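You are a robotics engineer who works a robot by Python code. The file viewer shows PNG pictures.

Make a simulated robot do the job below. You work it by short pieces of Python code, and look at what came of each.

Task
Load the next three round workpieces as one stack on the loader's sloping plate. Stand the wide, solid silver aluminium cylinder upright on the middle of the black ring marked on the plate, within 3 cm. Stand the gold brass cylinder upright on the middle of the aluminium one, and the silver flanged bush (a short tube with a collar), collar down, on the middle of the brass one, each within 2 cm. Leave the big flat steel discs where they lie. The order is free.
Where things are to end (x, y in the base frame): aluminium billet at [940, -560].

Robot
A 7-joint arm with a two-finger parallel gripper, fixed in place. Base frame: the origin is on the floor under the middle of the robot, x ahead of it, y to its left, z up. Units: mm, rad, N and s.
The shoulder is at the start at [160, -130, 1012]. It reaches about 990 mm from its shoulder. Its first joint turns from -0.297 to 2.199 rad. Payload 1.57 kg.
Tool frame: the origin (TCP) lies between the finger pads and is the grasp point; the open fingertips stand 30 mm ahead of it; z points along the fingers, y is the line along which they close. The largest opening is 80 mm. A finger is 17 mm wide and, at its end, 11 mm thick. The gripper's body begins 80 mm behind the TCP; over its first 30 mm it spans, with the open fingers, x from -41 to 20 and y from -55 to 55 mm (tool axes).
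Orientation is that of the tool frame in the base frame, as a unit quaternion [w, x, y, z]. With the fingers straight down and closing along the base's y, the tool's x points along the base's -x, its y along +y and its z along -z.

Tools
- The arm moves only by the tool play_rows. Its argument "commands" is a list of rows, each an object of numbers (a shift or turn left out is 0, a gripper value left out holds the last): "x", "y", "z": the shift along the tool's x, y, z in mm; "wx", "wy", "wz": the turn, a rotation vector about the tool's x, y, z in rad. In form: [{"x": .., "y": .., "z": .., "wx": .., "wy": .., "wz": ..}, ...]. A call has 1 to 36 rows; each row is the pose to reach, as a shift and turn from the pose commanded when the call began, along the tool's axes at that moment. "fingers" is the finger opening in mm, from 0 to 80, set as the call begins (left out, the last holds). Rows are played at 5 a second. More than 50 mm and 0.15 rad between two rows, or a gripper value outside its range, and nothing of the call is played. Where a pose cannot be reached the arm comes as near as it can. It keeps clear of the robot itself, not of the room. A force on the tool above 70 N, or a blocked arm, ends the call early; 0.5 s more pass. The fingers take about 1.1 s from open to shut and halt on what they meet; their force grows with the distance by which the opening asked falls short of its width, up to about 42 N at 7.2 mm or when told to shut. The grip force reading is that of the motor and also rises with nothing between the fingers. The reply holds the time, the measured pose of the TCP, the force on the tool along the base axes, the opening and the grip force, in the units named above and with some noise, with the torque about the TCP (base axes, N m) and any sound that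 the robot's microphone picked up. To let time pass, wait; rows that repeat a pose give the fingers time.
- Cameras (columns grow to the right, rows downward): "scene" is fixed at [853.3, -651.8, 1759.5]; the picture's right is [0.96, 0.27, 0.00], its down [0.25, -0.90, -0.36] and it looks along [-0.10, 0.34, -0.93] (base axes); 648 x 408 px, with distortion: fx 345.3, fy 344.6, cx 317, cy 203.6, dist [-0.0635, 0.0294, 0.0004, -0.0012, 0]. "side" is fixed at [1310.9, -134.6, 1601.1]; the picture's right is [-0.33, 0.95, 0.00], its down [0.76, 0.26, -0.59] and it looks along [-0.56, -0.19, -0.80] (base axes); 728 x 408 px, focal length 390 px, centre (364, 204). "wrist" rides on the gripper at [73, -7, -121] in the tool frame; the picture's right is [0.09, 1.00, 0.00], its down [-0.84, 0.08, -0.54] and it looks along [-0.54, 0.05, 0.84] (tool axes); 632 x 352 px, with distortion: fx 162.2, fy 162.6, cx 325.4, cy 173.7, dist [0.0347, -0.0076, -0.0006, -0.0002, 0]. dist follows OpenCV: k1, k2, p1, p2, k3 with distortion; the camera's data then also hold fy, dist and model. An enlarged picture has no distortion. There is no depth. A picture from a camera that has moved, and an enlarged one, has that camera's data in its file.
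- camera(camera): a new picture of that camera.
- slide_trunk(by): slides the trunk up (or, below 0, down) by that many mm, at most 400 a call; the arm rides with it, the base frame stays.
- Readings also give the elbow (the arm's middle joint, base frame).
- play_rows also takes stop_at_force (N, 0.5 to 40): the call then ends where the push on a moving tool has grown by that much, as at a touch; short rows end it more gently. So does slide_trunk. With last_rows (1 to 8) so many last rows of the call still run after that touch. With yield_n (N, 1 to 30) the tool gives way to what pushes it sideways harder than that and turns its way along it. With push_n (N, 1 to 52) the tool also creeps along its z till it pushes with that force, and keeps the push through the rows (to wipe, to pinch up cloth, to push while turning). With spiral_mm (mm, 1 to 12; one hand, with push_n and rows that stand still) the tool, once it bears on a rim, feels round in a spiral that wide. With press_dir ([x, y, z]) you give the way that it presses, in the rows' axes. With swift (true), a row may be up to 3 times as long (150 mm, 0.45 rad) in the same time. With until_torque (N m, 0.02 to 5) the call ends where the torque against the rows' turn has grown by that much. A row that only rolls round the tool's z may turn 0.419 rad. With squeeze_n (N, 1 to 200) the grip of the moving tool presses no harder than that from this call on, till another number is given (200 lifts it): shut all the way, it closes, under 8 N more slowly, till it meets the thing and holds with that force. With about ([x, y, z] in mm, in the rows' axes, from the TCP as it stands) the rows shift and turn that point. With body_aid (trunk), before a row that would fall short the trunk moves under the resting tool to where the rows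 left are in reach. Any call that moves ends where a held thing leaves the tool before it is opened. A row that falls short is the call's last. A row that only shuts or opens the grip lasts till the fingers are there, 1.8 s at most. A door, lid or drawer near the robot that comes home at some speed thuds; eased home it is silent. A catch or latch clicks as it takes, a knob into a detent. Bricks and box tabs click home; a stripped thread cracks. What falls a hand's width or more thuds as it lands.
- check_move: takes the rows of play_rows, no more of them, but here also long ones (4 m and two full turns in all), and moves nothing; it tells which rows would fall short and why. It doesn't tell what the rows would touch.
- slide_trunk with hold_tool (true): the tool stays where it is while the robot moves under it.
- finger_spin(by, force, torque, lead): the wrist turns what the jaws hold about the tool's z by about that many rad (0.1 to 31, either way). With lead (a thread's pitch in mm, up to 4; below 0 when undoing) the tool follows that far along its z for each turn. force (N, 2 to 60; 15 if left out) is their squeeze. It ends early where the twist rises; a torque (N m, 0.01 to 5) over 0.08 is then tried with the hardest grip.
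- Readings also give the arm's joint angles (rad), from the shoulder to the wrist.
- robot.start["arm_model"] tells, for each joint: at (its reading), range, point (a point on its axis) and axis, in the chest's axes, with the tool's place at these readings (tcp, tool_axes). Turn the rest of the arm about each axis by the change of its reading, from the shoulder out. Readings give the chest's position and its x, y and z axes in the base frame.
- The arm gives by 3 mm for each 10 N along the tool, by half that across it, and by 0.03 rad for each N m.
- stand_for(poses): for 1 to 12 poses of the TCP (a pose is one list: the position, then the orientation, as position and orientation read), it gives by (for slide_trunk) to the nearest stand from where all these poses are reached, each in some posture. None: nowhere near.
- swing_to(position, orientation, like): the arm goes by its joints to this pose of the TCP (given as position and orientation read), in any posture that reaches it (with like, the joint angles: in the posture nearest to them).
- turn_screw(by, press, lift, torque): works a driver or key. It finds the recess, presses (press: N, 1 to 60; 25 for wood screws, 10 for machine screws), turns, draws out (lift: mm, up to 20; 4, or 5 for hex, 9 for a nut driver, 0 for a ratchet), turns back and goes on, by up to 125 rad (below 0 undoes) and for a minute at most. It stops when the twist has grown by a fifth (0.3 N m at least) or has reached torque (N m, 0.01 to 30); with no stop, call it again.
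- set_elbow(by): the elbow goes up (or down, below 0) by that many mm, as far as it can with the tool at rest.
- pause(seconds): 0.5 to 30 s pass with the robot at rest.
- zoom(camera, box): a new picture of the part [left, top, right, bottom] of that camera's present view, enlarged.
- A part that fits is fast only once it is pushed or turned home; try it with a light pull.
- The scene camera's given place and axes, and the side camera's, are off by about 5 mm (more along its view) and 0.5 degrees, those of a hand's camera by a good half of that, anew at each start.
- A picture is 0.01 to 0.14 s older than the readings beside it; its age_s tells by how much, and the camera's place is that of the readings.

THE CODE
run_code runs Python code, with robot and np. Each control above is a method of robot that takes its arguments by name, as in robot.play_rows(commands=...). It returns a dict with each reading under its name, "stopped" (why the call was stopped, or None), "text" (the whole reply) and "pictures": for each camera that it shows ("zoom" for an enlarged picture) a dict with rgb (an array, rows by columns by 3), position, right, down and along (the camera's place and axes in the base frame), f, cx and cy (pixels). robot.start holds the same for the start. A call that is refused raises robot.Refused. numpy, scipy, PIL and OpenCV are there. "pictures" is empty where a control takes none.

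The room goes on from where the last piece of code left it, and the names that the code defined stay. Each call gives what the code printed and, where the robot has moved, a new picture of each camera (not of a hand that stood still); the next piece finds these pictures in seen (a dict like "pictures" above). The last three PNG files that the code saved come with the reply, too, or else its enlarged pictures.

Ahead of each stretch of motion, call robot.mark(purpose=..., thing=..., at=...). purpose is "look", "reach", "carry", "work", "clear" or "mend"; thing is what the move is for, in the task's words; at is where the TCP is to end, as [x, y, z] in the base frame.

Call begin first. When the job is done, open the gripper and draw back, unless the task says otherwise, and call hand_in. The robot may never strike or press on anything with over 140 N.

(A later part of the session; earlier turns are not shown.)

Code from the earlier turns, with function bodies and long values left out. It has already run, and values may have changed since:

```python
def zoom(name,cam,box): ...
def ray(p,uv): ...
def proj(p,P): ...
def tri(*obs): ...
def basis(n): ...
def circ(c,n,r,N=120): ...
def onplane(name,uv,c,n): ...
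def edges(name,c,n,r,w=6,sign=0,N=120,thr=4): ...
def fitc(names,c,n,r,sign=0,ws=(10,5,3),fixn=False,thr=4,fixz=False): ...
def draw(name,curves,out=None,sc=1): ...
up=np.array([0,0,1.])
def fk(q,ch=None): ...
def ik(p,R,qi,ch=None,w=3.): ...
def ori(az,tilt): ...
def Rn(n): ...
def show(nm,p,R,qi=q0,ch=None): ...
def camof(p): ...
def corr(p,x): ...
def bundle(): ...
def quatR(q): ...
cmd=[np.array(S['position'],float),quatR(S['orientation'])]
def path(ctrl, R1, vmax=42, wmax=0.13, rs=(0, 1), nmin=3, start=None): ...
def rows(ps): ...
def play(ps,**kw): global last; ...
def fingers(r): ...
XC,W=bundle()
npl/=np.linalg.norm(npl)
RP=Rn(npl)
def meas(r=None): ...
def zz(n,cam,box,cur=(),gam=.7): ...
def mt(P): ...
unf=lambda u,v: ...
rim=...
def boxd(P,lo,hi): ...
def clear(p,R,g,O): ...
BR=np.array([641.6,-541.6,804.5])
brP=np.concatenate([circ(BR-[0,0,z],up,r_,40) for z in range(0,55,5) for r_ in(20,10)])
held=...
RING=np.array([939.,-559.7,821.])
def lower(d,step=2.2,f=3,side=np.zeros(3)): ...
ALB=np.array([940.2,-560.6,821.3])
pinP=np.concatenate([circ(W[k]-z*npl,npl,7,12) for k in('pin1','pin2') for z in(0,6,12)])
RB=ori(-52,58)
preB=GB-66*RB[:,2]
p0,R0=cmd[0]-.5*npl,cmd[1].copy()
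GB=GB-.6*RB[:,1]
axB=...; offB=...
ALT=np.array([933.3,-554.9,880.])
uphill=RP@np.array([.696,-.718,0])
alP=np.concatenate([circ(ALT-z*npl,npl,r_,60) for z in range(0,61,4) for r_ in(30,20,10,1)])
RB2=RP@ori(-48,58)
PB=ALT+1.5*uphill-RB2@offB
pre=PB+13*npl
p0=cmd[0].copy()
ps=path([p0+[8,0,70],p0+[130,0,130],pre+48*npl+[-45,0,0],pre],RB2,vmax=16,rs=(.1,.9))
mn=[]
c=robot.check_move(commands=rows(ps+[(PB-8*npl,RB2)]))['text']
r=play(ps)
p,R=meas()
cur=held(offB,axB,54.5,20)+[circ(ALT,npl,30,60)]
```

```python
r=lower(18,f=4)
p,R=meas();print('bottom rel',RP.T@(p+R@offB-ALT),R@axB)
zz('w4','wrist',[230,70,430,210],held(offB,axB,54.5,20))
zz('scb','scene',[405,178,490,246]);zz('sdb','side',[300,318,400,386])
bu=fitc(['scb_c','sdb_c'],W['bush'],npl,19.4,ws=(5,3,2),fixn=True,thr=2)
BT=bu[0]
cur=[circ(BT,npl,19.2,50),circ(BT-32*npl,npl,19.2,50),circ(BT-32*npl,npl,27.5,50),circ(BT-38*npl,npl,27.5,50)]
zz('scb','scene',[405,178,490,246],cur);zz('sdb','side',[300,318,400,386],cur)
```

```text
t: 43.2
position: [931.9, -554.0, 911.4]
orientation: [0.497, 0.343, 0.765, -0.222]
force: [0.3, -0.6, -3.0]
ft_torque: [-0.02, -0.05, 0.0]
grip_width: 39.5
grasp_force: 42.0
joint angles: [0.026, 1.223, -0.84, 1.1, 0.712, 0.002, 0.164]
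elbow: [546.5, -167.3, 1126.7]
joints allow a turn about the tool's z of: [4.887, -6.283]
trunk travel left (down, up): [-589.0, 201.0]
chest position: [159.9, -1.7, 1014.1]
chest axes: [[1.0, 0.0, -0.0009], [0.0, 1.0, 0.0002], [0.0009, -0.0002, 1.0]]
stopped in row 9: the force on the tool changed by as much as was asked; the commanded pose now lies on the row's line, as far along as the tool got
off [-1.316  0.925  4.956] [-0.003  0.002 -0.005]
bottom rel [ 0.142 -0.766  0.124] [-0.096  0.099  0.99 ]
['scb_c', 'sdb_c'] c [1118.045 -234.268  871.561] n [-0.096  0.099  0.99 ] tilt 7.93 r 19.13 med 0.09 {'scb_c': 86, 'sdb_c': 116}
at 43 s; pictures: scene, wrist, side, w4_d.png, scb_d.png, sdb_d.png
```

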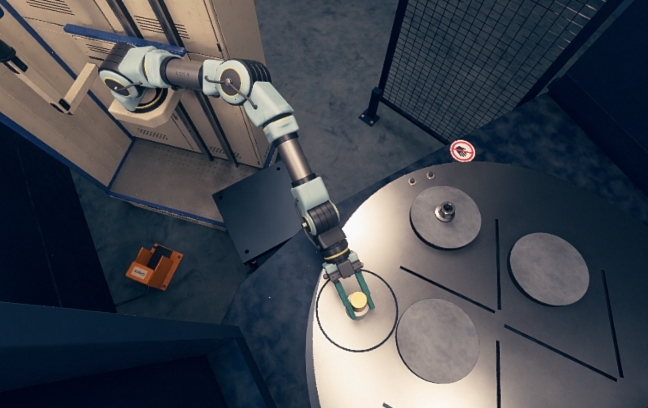

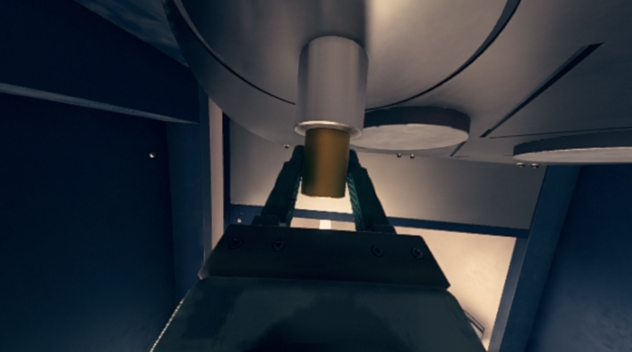

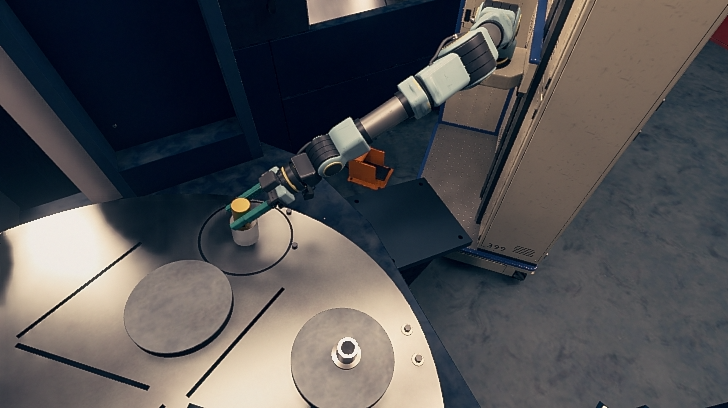

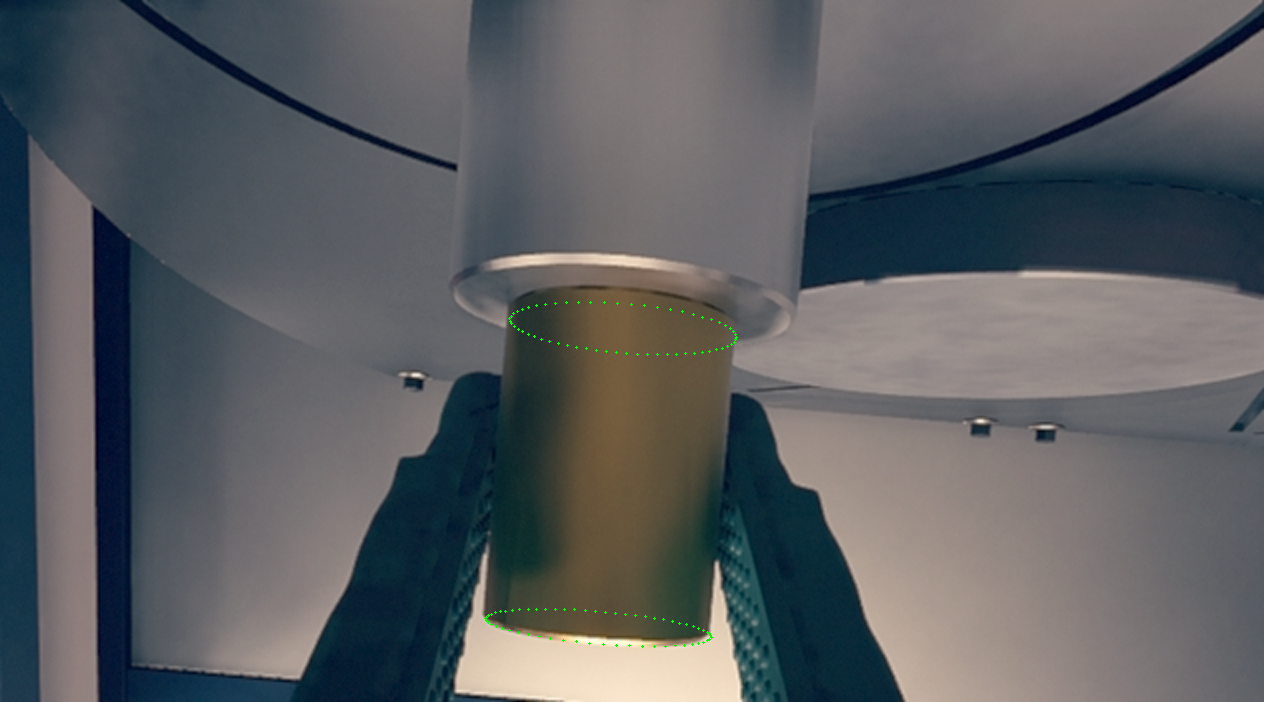

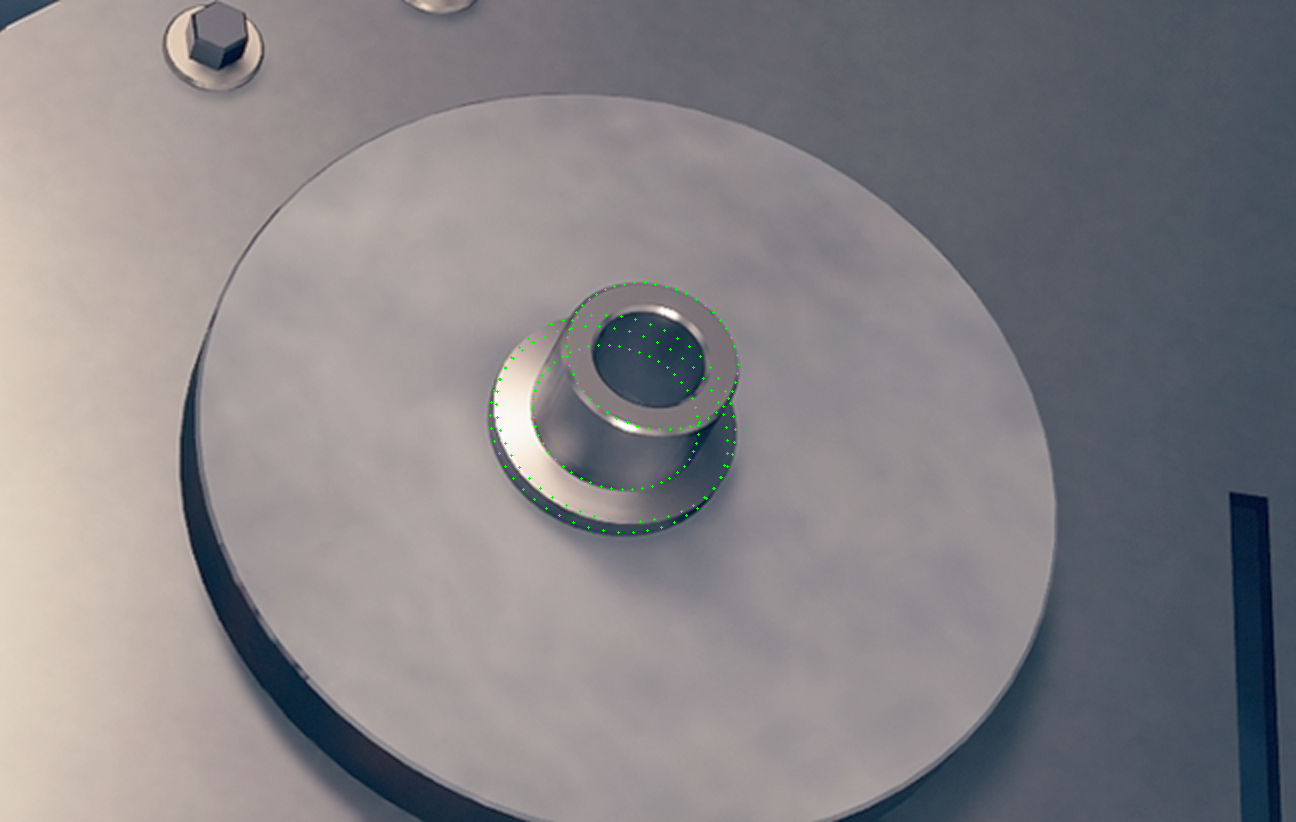

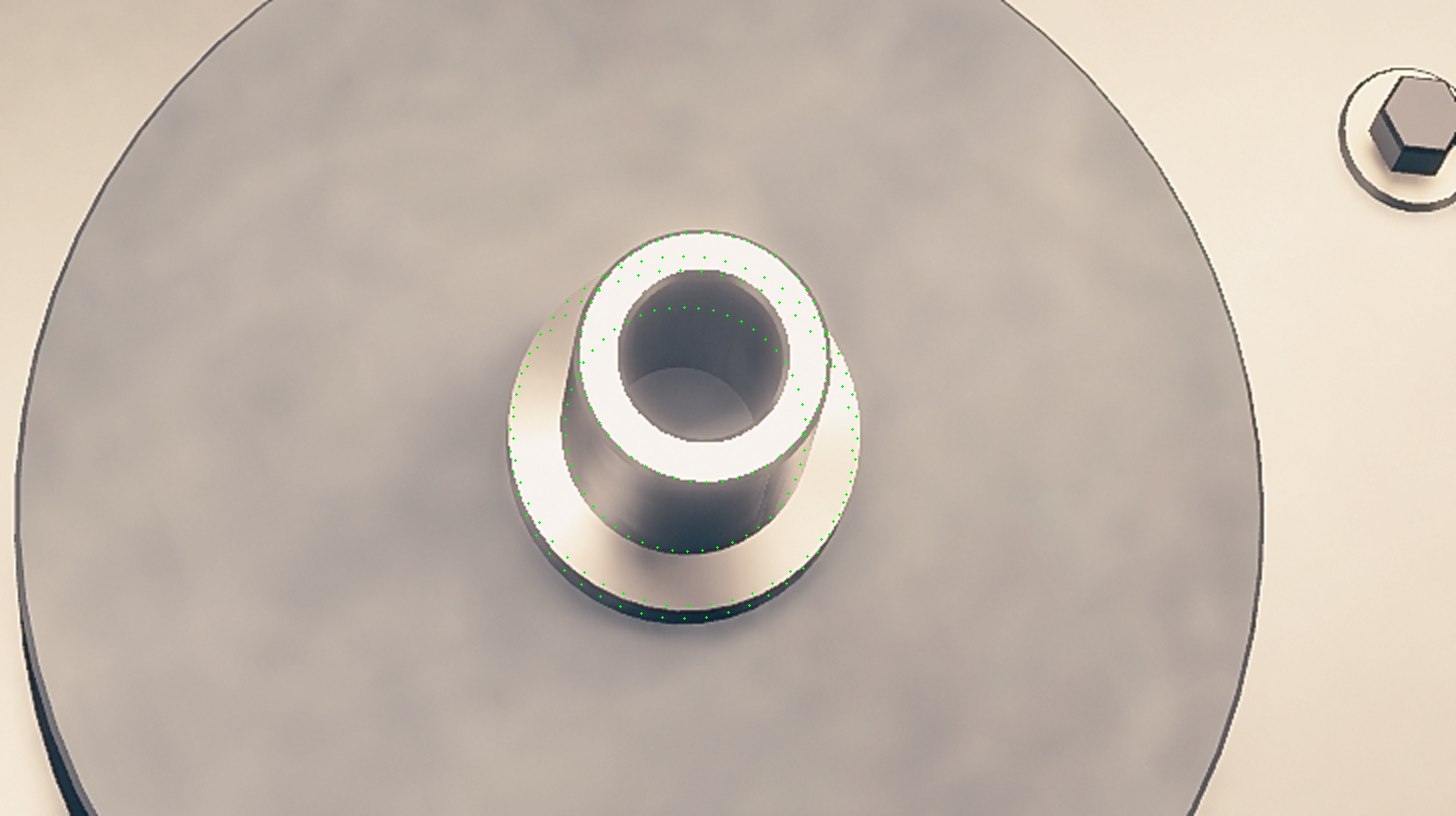

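```python
BRB=meas()[0]+meas()[1]@offB
brP=np.concatenate([circ(BRB+z*npl,npl,r_,50) for z in range(0,56,5) for r_ in(20,10)])
buP=np.concatenate([circ(BT-z*npl,npl,19.5,50) for z in range(0,33,4)]+[circ(BT-z*npl,npl,r_,60) for z in(32,38) for r_ in(24,28)])
RC=RP@ori(-8,67);GC=BT-12*npl;preC=GC-68*RC[:,2]
p0,R0=cmd[0]-.5*npl,cmd[1].copy()
ps=path([p0-80*R0[:,2],p0-130*R0[:,2],preC-110*RC[:,2]+25*npl,preC],RC,vmax=38,rs=(.15,.92),start=[p0,R0])
mn=[np.min([clear(p,R,68,O) for p,R in ps],0) for O in(alP,brP,buP,pinP)];print(len(ps),mn,clear(GC,RC,40,buP[-240:]))
c=robot.check_move(commands=rows(ps+[(GC,RC),(GC+4*RC[:,2],RC),(GC+40*npl,RC)]))['text'];print(c)
assert 'every row is in reach' in c and np.min(mn)>7
robot.mark(purpose='clear',thing='brass cylinder',at=p0.round(1).tolist())
r=play([(p0,R0)],fingers=68)
if r['grip_width']>62:
    robot.mark(purpose='reach',thing='flanged bush',at=GC.round(1).tolist())
    r=play(ps)
    zz('w9','wrist',[240,85,410,185],cur+[fingers(last)])
cur2=[circ(ALT,npl,30,60)]+[circ(BRB+z*npl,npl,20,50) for z in(1,54)]
zz('sd7','side',[195,180,305,255],cur2);zz('sc7','scene',[315,270,405,335],cur2)
```

```text
15 [array([13.7, 25.8, 78.1, 99.7]), array([12.1, 13.8, 54.4, 98.6]), array([ 28.9,  53.6, 125.4, 156.4]), array([101.8, 105.8, 107.2,  61.1])] [2.1, 10.8, 62.8, 89.5]
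every row is in reach
t: 43.9
position: [931.6, -554.4, 911.4]
orientation: [0.497, 0.343, 0.765, -0.222]
force: [-0.1, -0.3, -0.6]
ft_torque: [0.02, -0.02, -0.01]
grip_width: 68.4
grasp_force: 0.0
joint angles: [0.028, 1.223, -0.84, 1.1, 0.712, 0.002, 0.162]
elbow: [549.2, -169.2, 1127.6]
joints allow a turn about the tool's z of: [4.887, -6.283]
trunk travel left (down, up): [-589.0, 201.0]
chest position: [159.7, -1.6, 1014.1]
chest axes: [[1.0, 0.0, -0.0007], [0.0, 1.0, 0.0001], [0.0007, -0.0001, 1.0]]
off [-0.348 -0.35   0.495] [0. 0. 0.]
t: 47.3
position: [1052.9, -224.3, 881.1]
orientation: [0.591, 0.032, 0.802, -0.074]
force: [-0.2, 0.9, 0.0]
ft_torque: [0.01, -0.03, -0.01]
grip_width: 68.4
grasp_force: 0.0
joint angles: [-0.031, 1.159, -0.236, 1.117, 0.082, -0.387, 0.077]
elbow: [545.4, -126.4, 1141.8]
joints allow a turn about the tool's z of: [5.411, -3.665]
trunk travel left (down, up): [-589.0, 201.0]
chest position: [159.8, -1.4, 1014.3]
chest axes: [[1.0, 0.0, -0.0008], [0.0, 1.0, -0.0001], [0.0008, 0.0001, 1.0]]
off [-2.09   0.152  1.924] [0.004 0.002 0.004]
at 47 s; pictures: scene, wrist, side, w9_d.png, sd7_d.png, sc7_d.png
```

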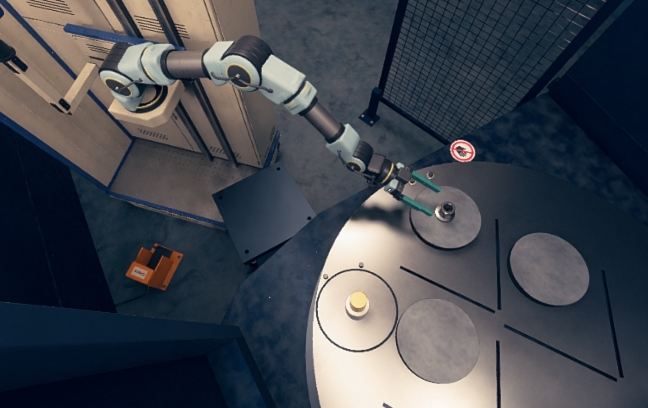

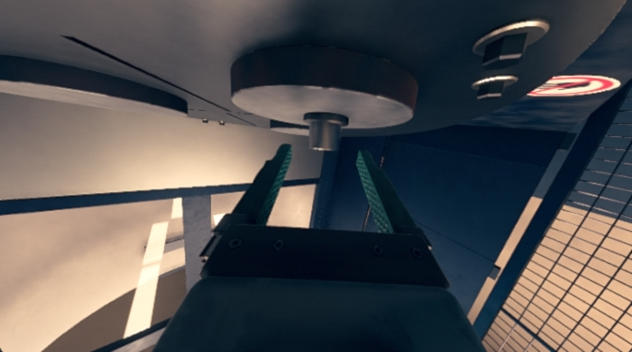

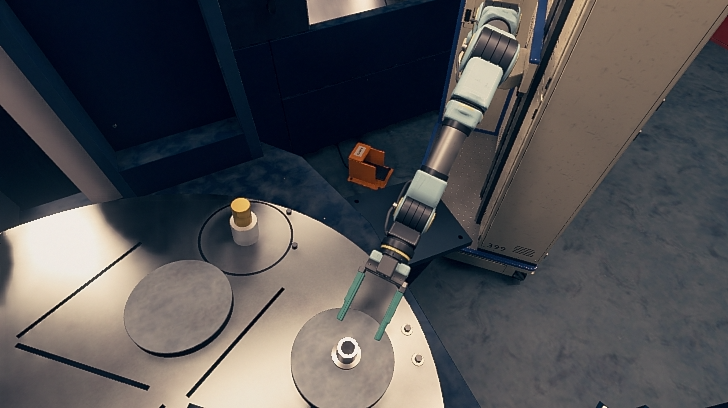

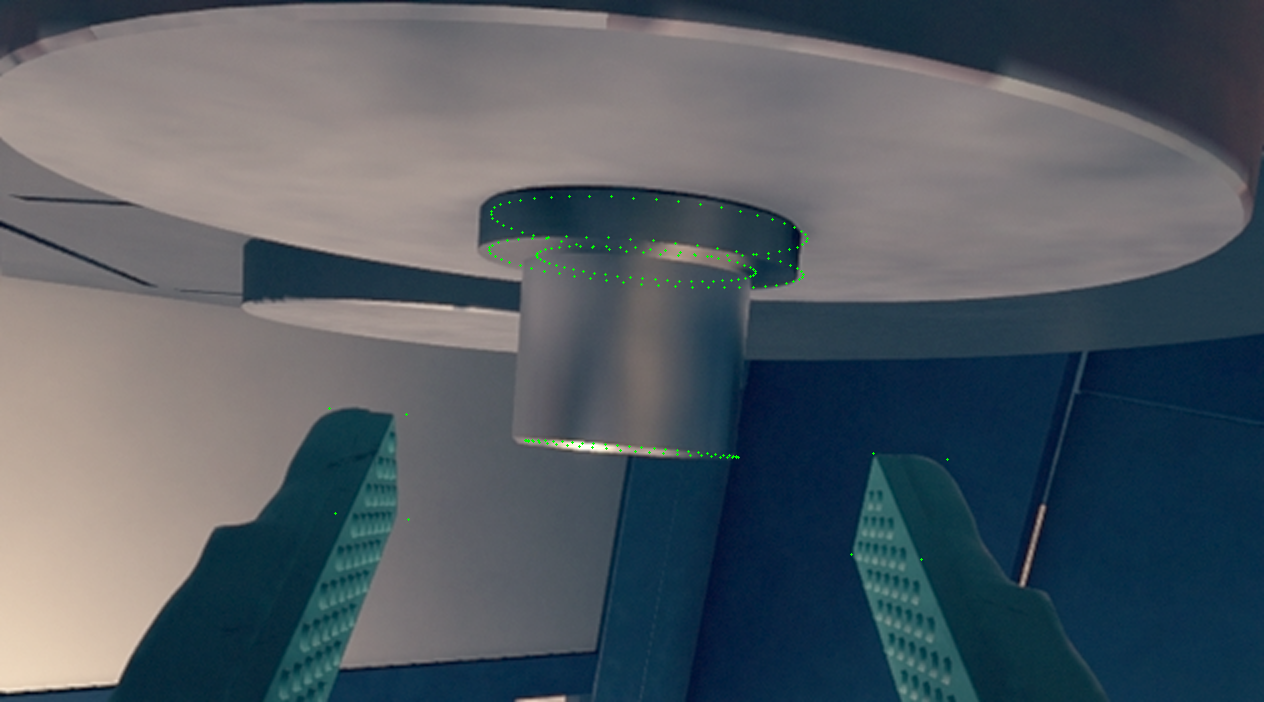

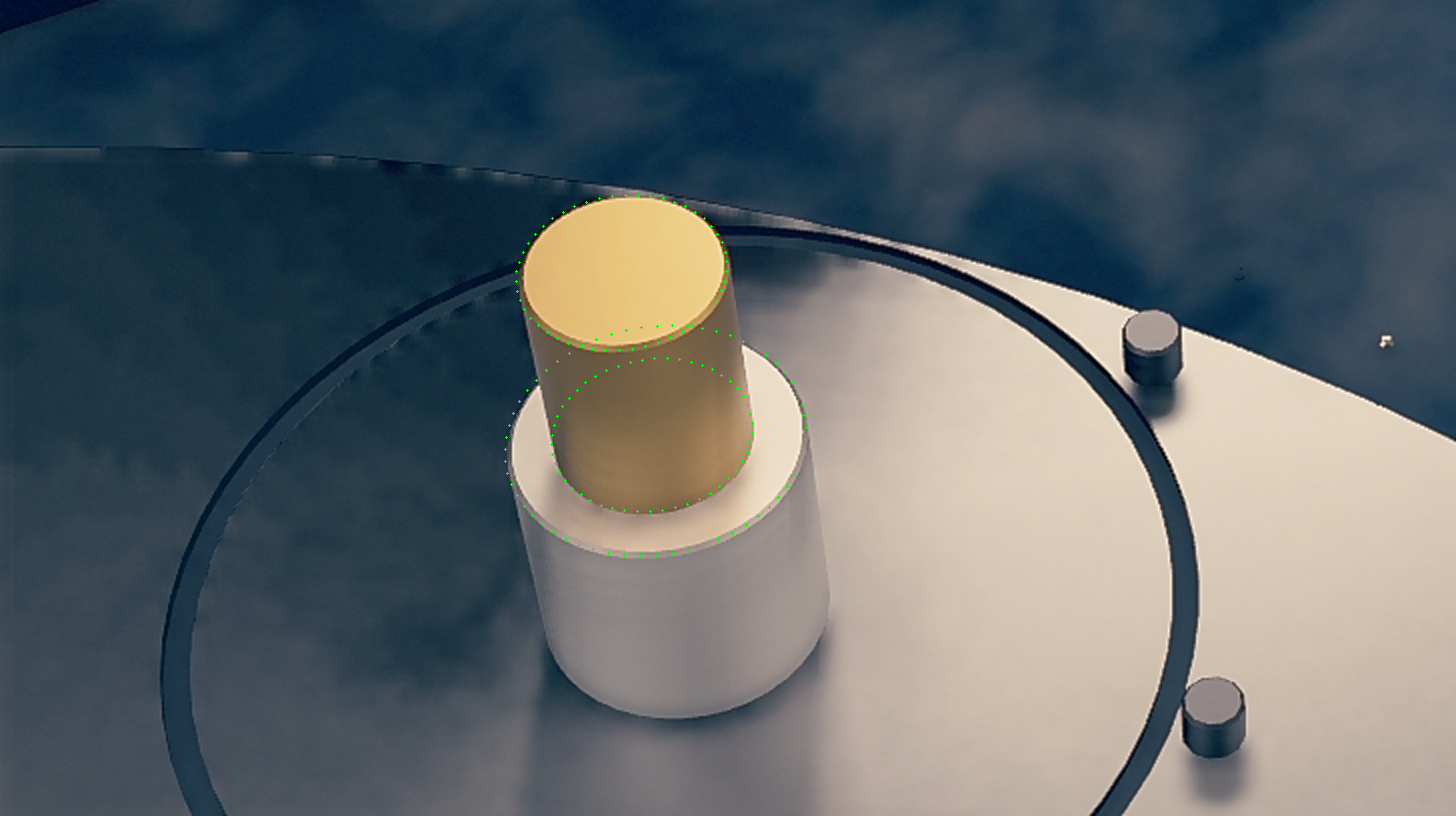

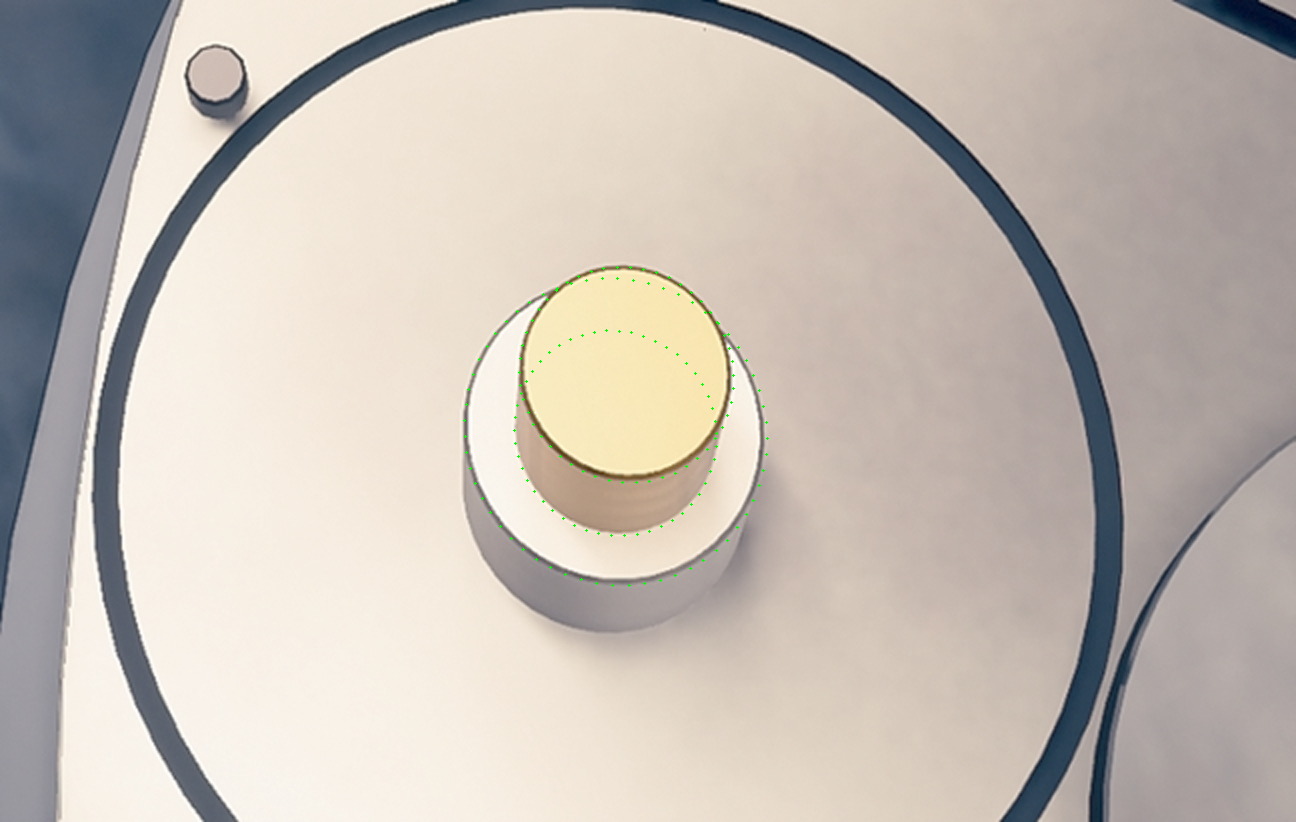

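```python
brt=fitc(['sc7_c','sd7_c'],BRB+55*npl,npl,19,sign=-1,ws=(4,3,2),thr=2,fixn=True)
GC2=GC+[1.8,-.7,-.7]
r=play(path([GC2],RC,vmax=18),fingers=62)
if not r['stopped'] and np.linalg.norm(r['force'])<4:
    print('tcp rel',RP.T@(meas()[0]-BT),clear(*meas(),40,buP[-240:]))
    if clear(*meas(),40,buP[-240:])[0]>.8:
        r=play([(GC2,RC)],fingers=0)
        p,R=meas();offC=R.T@(BT-39.5*npl-p);print(offC);offC[1]=0;axC=R.T@npl
        zz('w7','wrist',[240,100,420,230],held(offC,axC,39.5,20)[1:]+held(offC,axC,8,28))
```

```text
['sc7_c', 'sd7_c'] c [ 927.884 -549.969  933.902] n [-0.096  0.099  0.99 ] tilt 7.93 r 19.01 med 0.05 {'sc7_c': 120, 'sd7_c': 120}
t: 49.1
position: [1118.9, -233.6, 860.1]
orientation: [0.591, 0.032, 0.803, -0.074]
force: [-0.8, 0.4, -1.0]
ft_torque: [0.02, 0.01, 0.01]
grip_width: 62.4
grasp_force: 0.0
joint angles: [0.023, 1.452, -0.295, 0.52, 0.157, -0.086, 0.07]
elbow: [563.6, -150.3, 1023.7]
joints allow a turn about the tool's z of: [5.76, -5.76]
trunk travel left (down, up): [-589.0, 201.0]
chest position: [159.8, -1.4, 1014.3]
chest axes: [[1.0, 0.0, -0.0008], [0.0, 1.0, -0.0001], [0.0008, 0.0001, 1.0]]
off [-2.098  2.556  1.124] [0.004 0.004 0.004]
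tcp rel [ -0.247   1.804 -11.368] [1.8, 11.3, 63.6, 90.1]
t: 50.3
position: [1118.8, -233.7, 860.5]
orientation: [0.592, 0.031, 0.802, -0.074]
force: [-0.2, 0.1, -0.5]
mean force: [-0.04, 0.05, 0.26]
ft_torque: [0.01, -0.05, -0.03]
grip_width: 39.4
grasp_force: 42.0
joint angles: [0.021, 1.45, -0.295, 0.525, 0.157, -0.093, 0.068]
elbow: [563.6, -150.3, 1023.7]
joints allow a turn about the tool's z of: [5.76, -5.76]
trunk travel left (down, up): [-589.0, 201.0]
chest position: [159.8, -1.4, 1014.3]
chest axes: [[1.0, 0.0, -0.0008], [0.0, 1.0, -0.0001], [0.0008, 0.0001, 1.0]]
off [-2.198  2.456  1.524] [0.003 0.001 0.006]
[26.038 -1.704 11.655]
at 50 s; pictures: scene, wrist, side, w7_d.png
```

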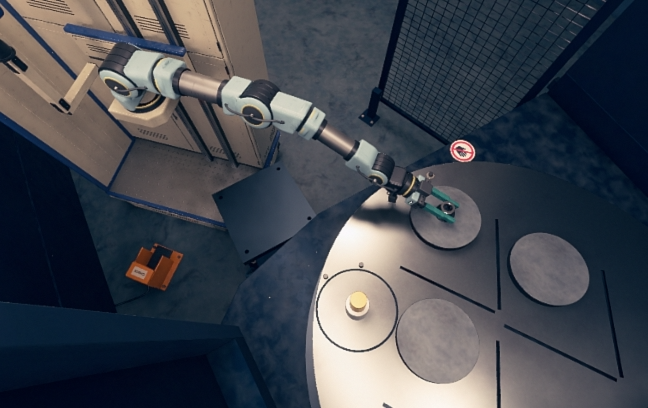

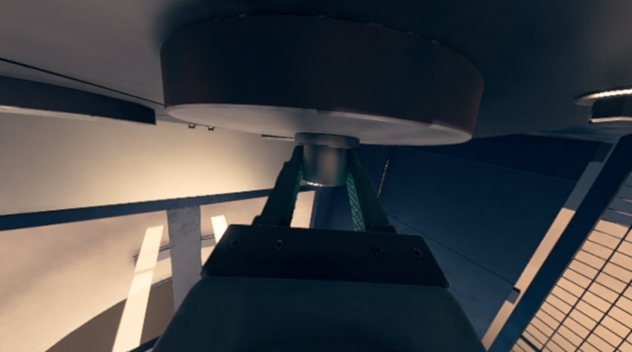

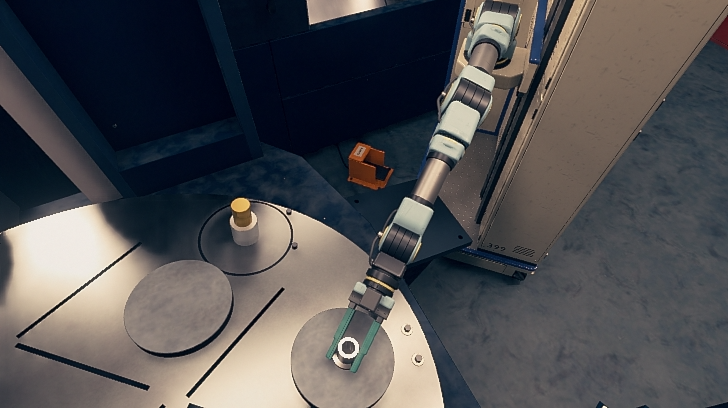

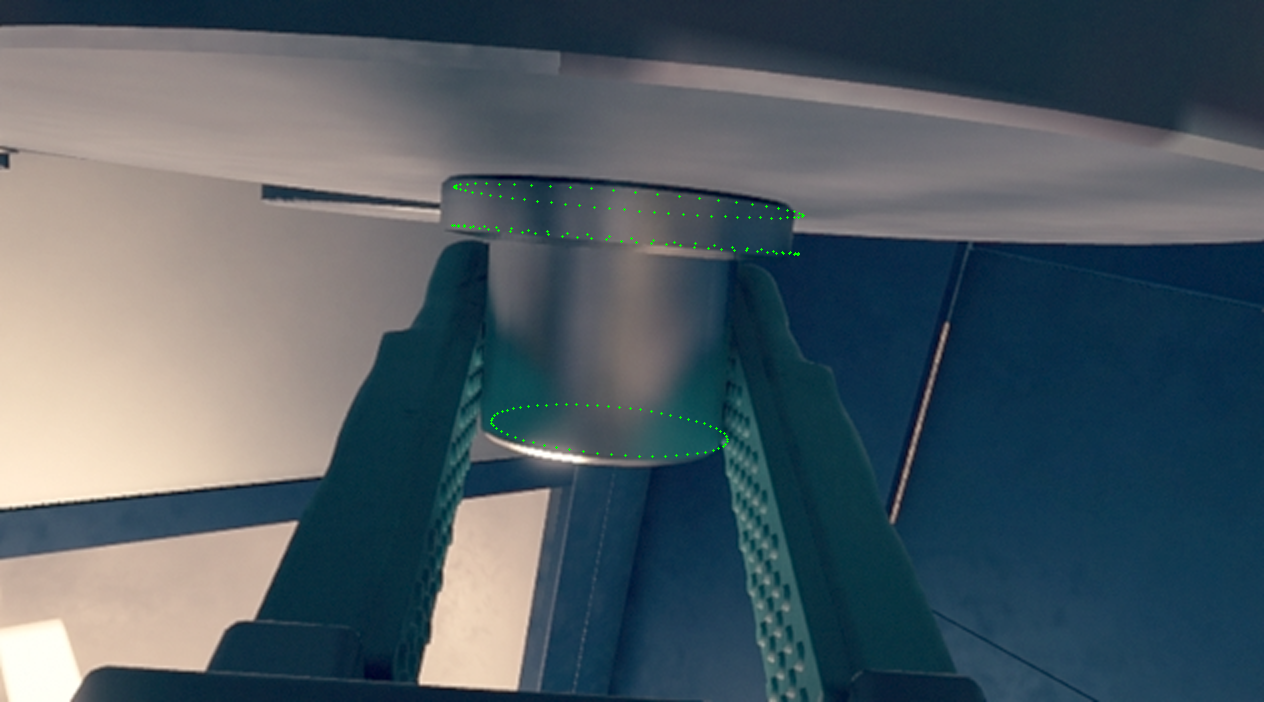

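```python
BRT=np.array([928.1,-550.2,934.3])
RC2=RP@ori(-26,67);PC=BRT+1.5*uphill-RC2@offC;pre=PC+13*npl
p0=cmd[0].copy()
ps=path([p0+70*npl+[-8,0,0],p0+110*npl+[-60,-130,10],pre+42*npl+[20,40,0],pre],RC2,vmax=17,rs=(.1,.9))
mn=[]
for p,R in ps:
    b=p+R@offC;C=np.r_[circ(b,R@axC,28,40),circ(b,R@axC,18,30)];O=np.r_[brP,alP]
    mn.append(clear(p,R,40,O)+[np.linalg.norm(C[:,None]-O[None],axis=2).min()]);print(b.round(),round((b-RING)@npl),end='; ')
print(len(ps),np.min(mn,0))
c=robot.check_move(commands=rows(ps+[(PC-8*npl,RC2)]))['text'];print(c)
assert 'every row is in reach' in c and np.min(mn)>10
robot.mark(purpose='carry',thing='flanged bush',at=PC.round(1).tolist())
r=play(ps)
p,R=meas();print('bottom rel',RP.T@(p+R@offC-BRT),R@axC)
cur=held(offC,axC,40,20)[1:]+held(offC,axC,9,28)+[circ(BRT,npl,19.5,40)]
zz('w4','wrist',[240,70,420,200],cur);zz('sd7','side',[195,160,295,250],cur);zz('sc7','scene',[315,260,405,330],cur)
```

```text
[1124. -239.  834.] 26; [1122. -239.  842.] 35; [1117. -242.  854.] 47; [1111. -250.  868.] 61; [1104. -260.  880.] 72; [1097. -271.  890.] 81; [1089. -283.  899.] 90; [1081. -295.  907.] 97; [1073. -308.  914.] 104; [1065. -321.  921.] 110; [1057. -334.  927.] 116; [1049. -348.  932.] 120; [1041. -362.  937.] 125; [1032. -375.  942.] 129; [1024. -389.  946.] 133; [1015. -403.  950.] 136; [1007. -417.  954.] 139; [ 998. -431.  957.] 141; [ 989. -445.  959.] 143; [ 980. -459.  961.] 145; [ 972. -473.  963.] 146; [ 963. -487.  963.] 146; [ 954. -501.  963.] 145; [ 946. -516.  962.] 143; [ 937. -530.  958.] 139; [ 932. -541.  954.] 134; [ 929. -548.  949.] 129; [ 928. -550.  947.] 127; 28 [ 24.6   31.9   81.3  102.1   12.65]
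every row is in reach
t: 57.0
position: [925.2, -547.6, 975.4]
orientation: [0.585, 0.166, 0.779, -0.153]
force: [0.9, 0.5, -3.4]
ft_torque: [0.02, -0.01, 0.01]
grip_width: 39.4
grasp_force: 42.5
joint angles: [0.469, 0.932, -0.07, 1.292, -0.157, -0.389, 0.143]
elbow: [469.2, -290.6, 1222.3]
joints allow a turn about the tool's z of: [5.585, -5.585]
trunk travel left (down, up): [-589.0, 201.0]
chest position: [159.8, -1.8, 1014.3]
chest axes: [[1.0, 0.0, -0.0008], [0.0, 1.0, 0.0003], [0.0008, -0.0003, 1.0]]
off [ 0.549 -0.685 -0.16 ] [ 0.003 -0.     0.003]
bottom rel [ 1.585 -1.644 12.721] [-0.096  0.099  0.99 ]
at 57 s; pictures: scene, wrist, side, w4_d.png, sd7_d.png, sc7_d.png
```

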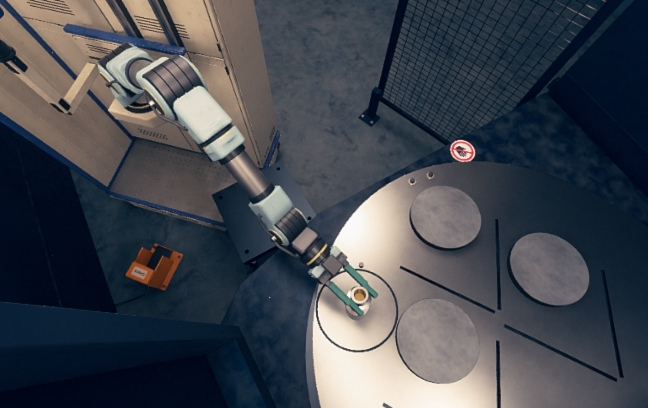

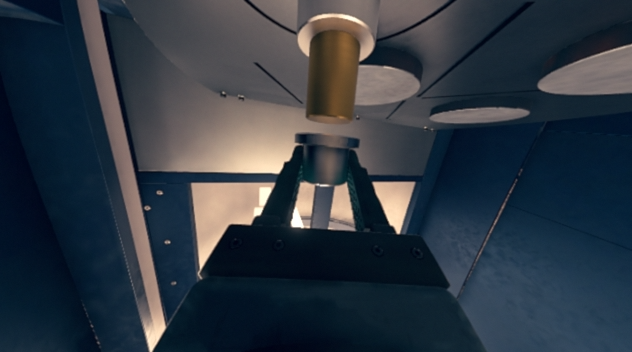

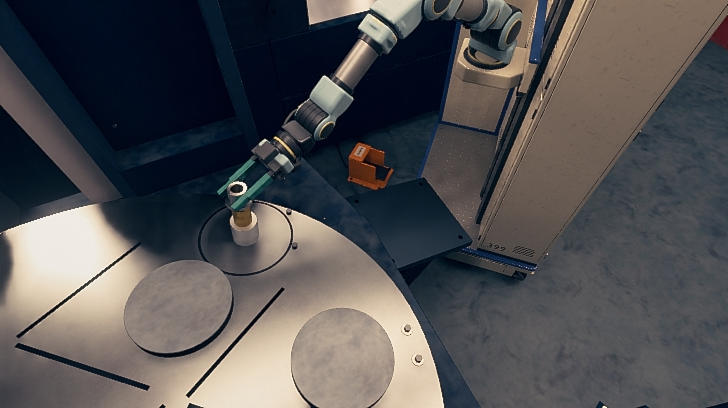

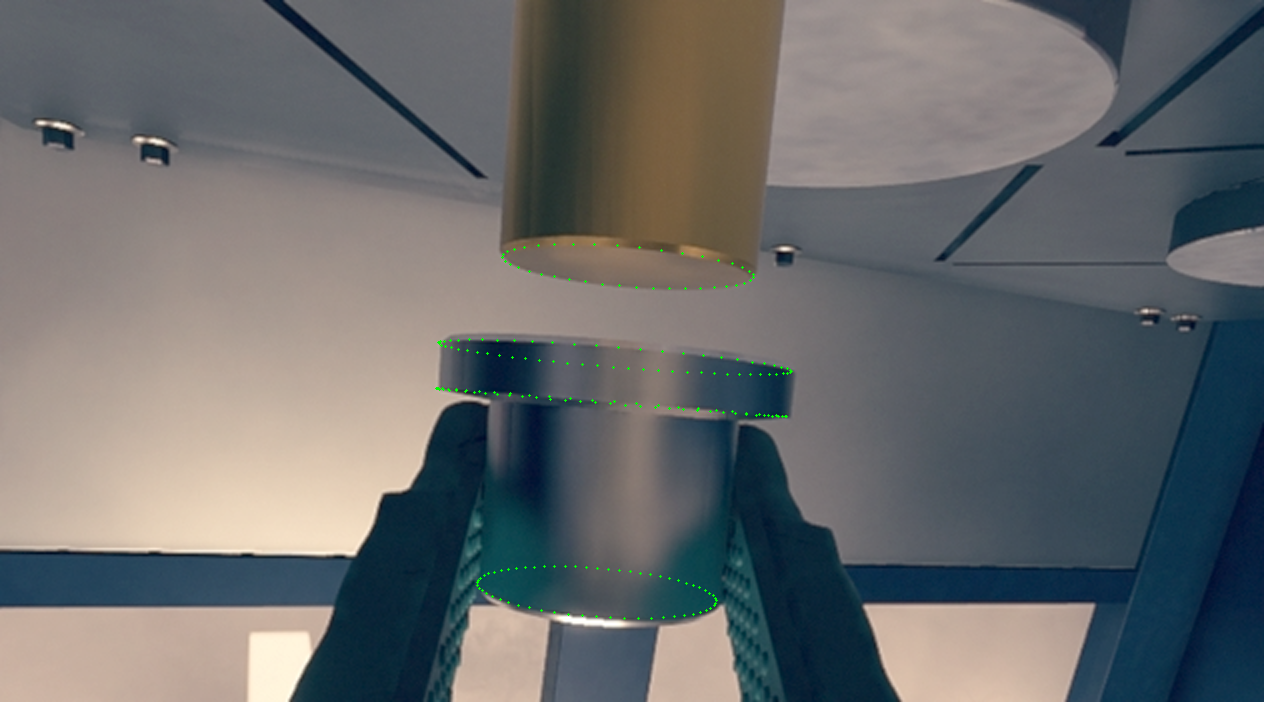

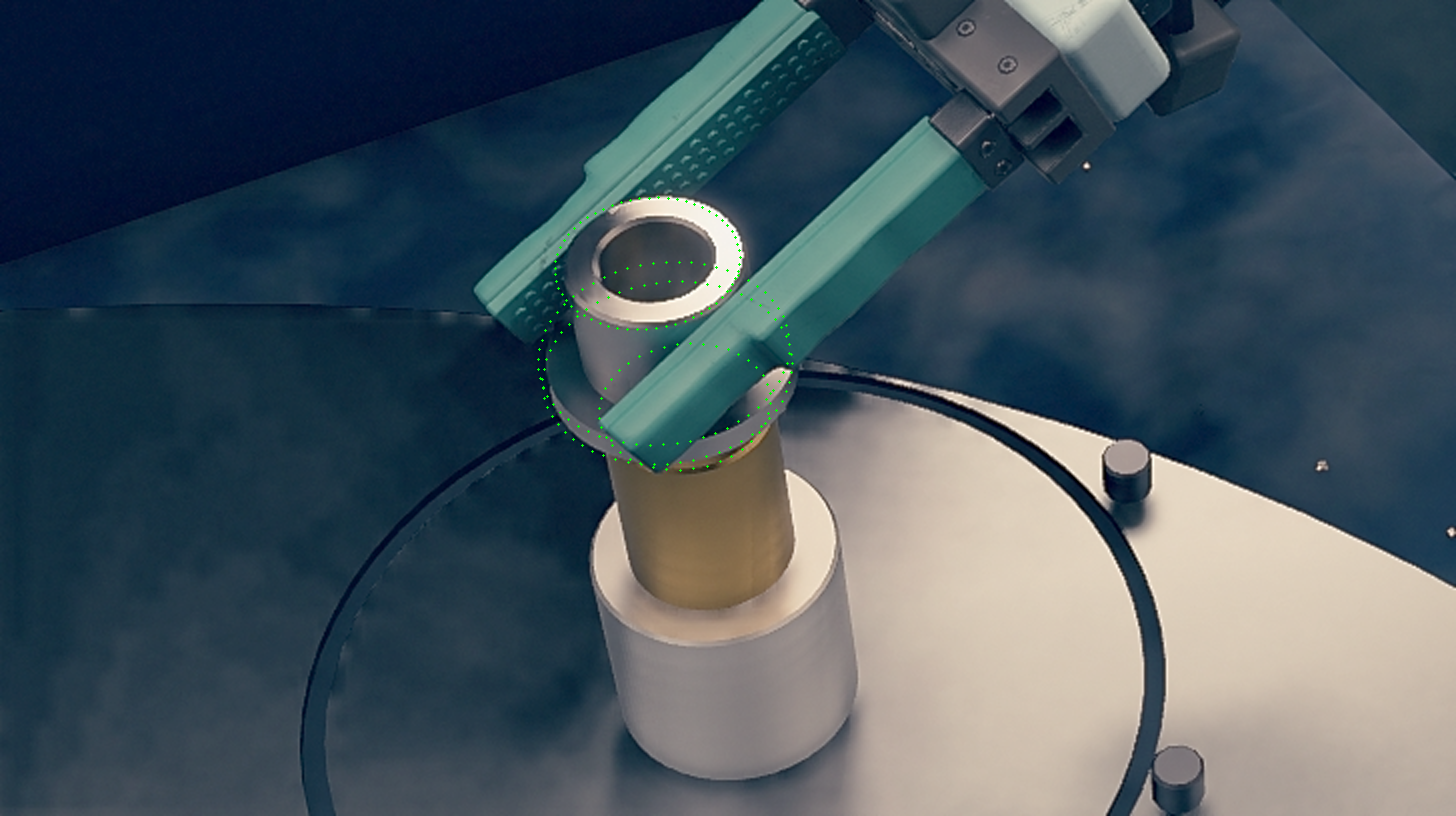

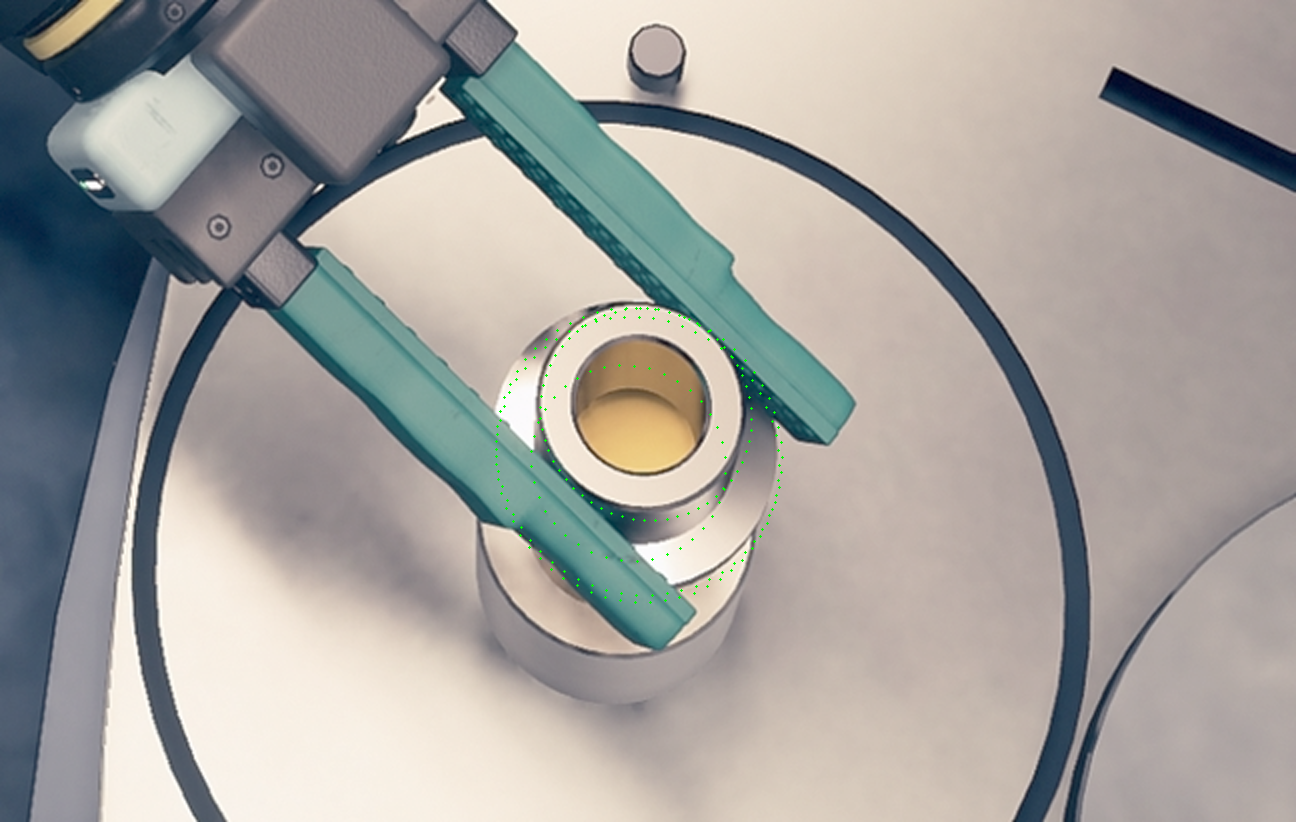

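```python
r=lower(18,step=2,f=3)
p,R=meas();print('bottom rel',RP.T@(p+R@offC-BRT),R@axC)
zz('w4','wrist',[240,70,420,200])
```

```text
t: 59.2
position: [926.0, -548.9, 965.0]
orientation: [0.585, 0.166, 0.78, -0.153]
force: [0.4, 0.9, -2.6]
ft_torque: [-0.03, -0.05, 0.0]
grip_width: 39.4
grasp_force: 42.6
joint angles: [0.471, 0.955, -0.072, 1.285, -0.154, -0.405, 0.14]
elbow: [470.5, -289.1, 1216.8]
joints allow a turn about the tool's z of: [5.585, -5.411]
trunk travel left (down, up): [-589.0, 201.0]
chest position: [159.8, -1.8, 1014.2]
chest axes: [[1.0, 0.0, -0.0008], [0.0, 1.0, 0.0003], [0.0008, -0.0003, 1.0]]
stopped in row 9: the force on the tool changed by as much as was asked; the commanded pose now lies on the row's line, as far along as the tool got
off [-0.38  -0.202  7.268] [0.003 0.001 0.004]
bottom rel [ 1.344 -1.894  2.214] [-0.095  0.099  0.991]
at 59 s; pictures: scene, wrist, side, w4_d.png
```

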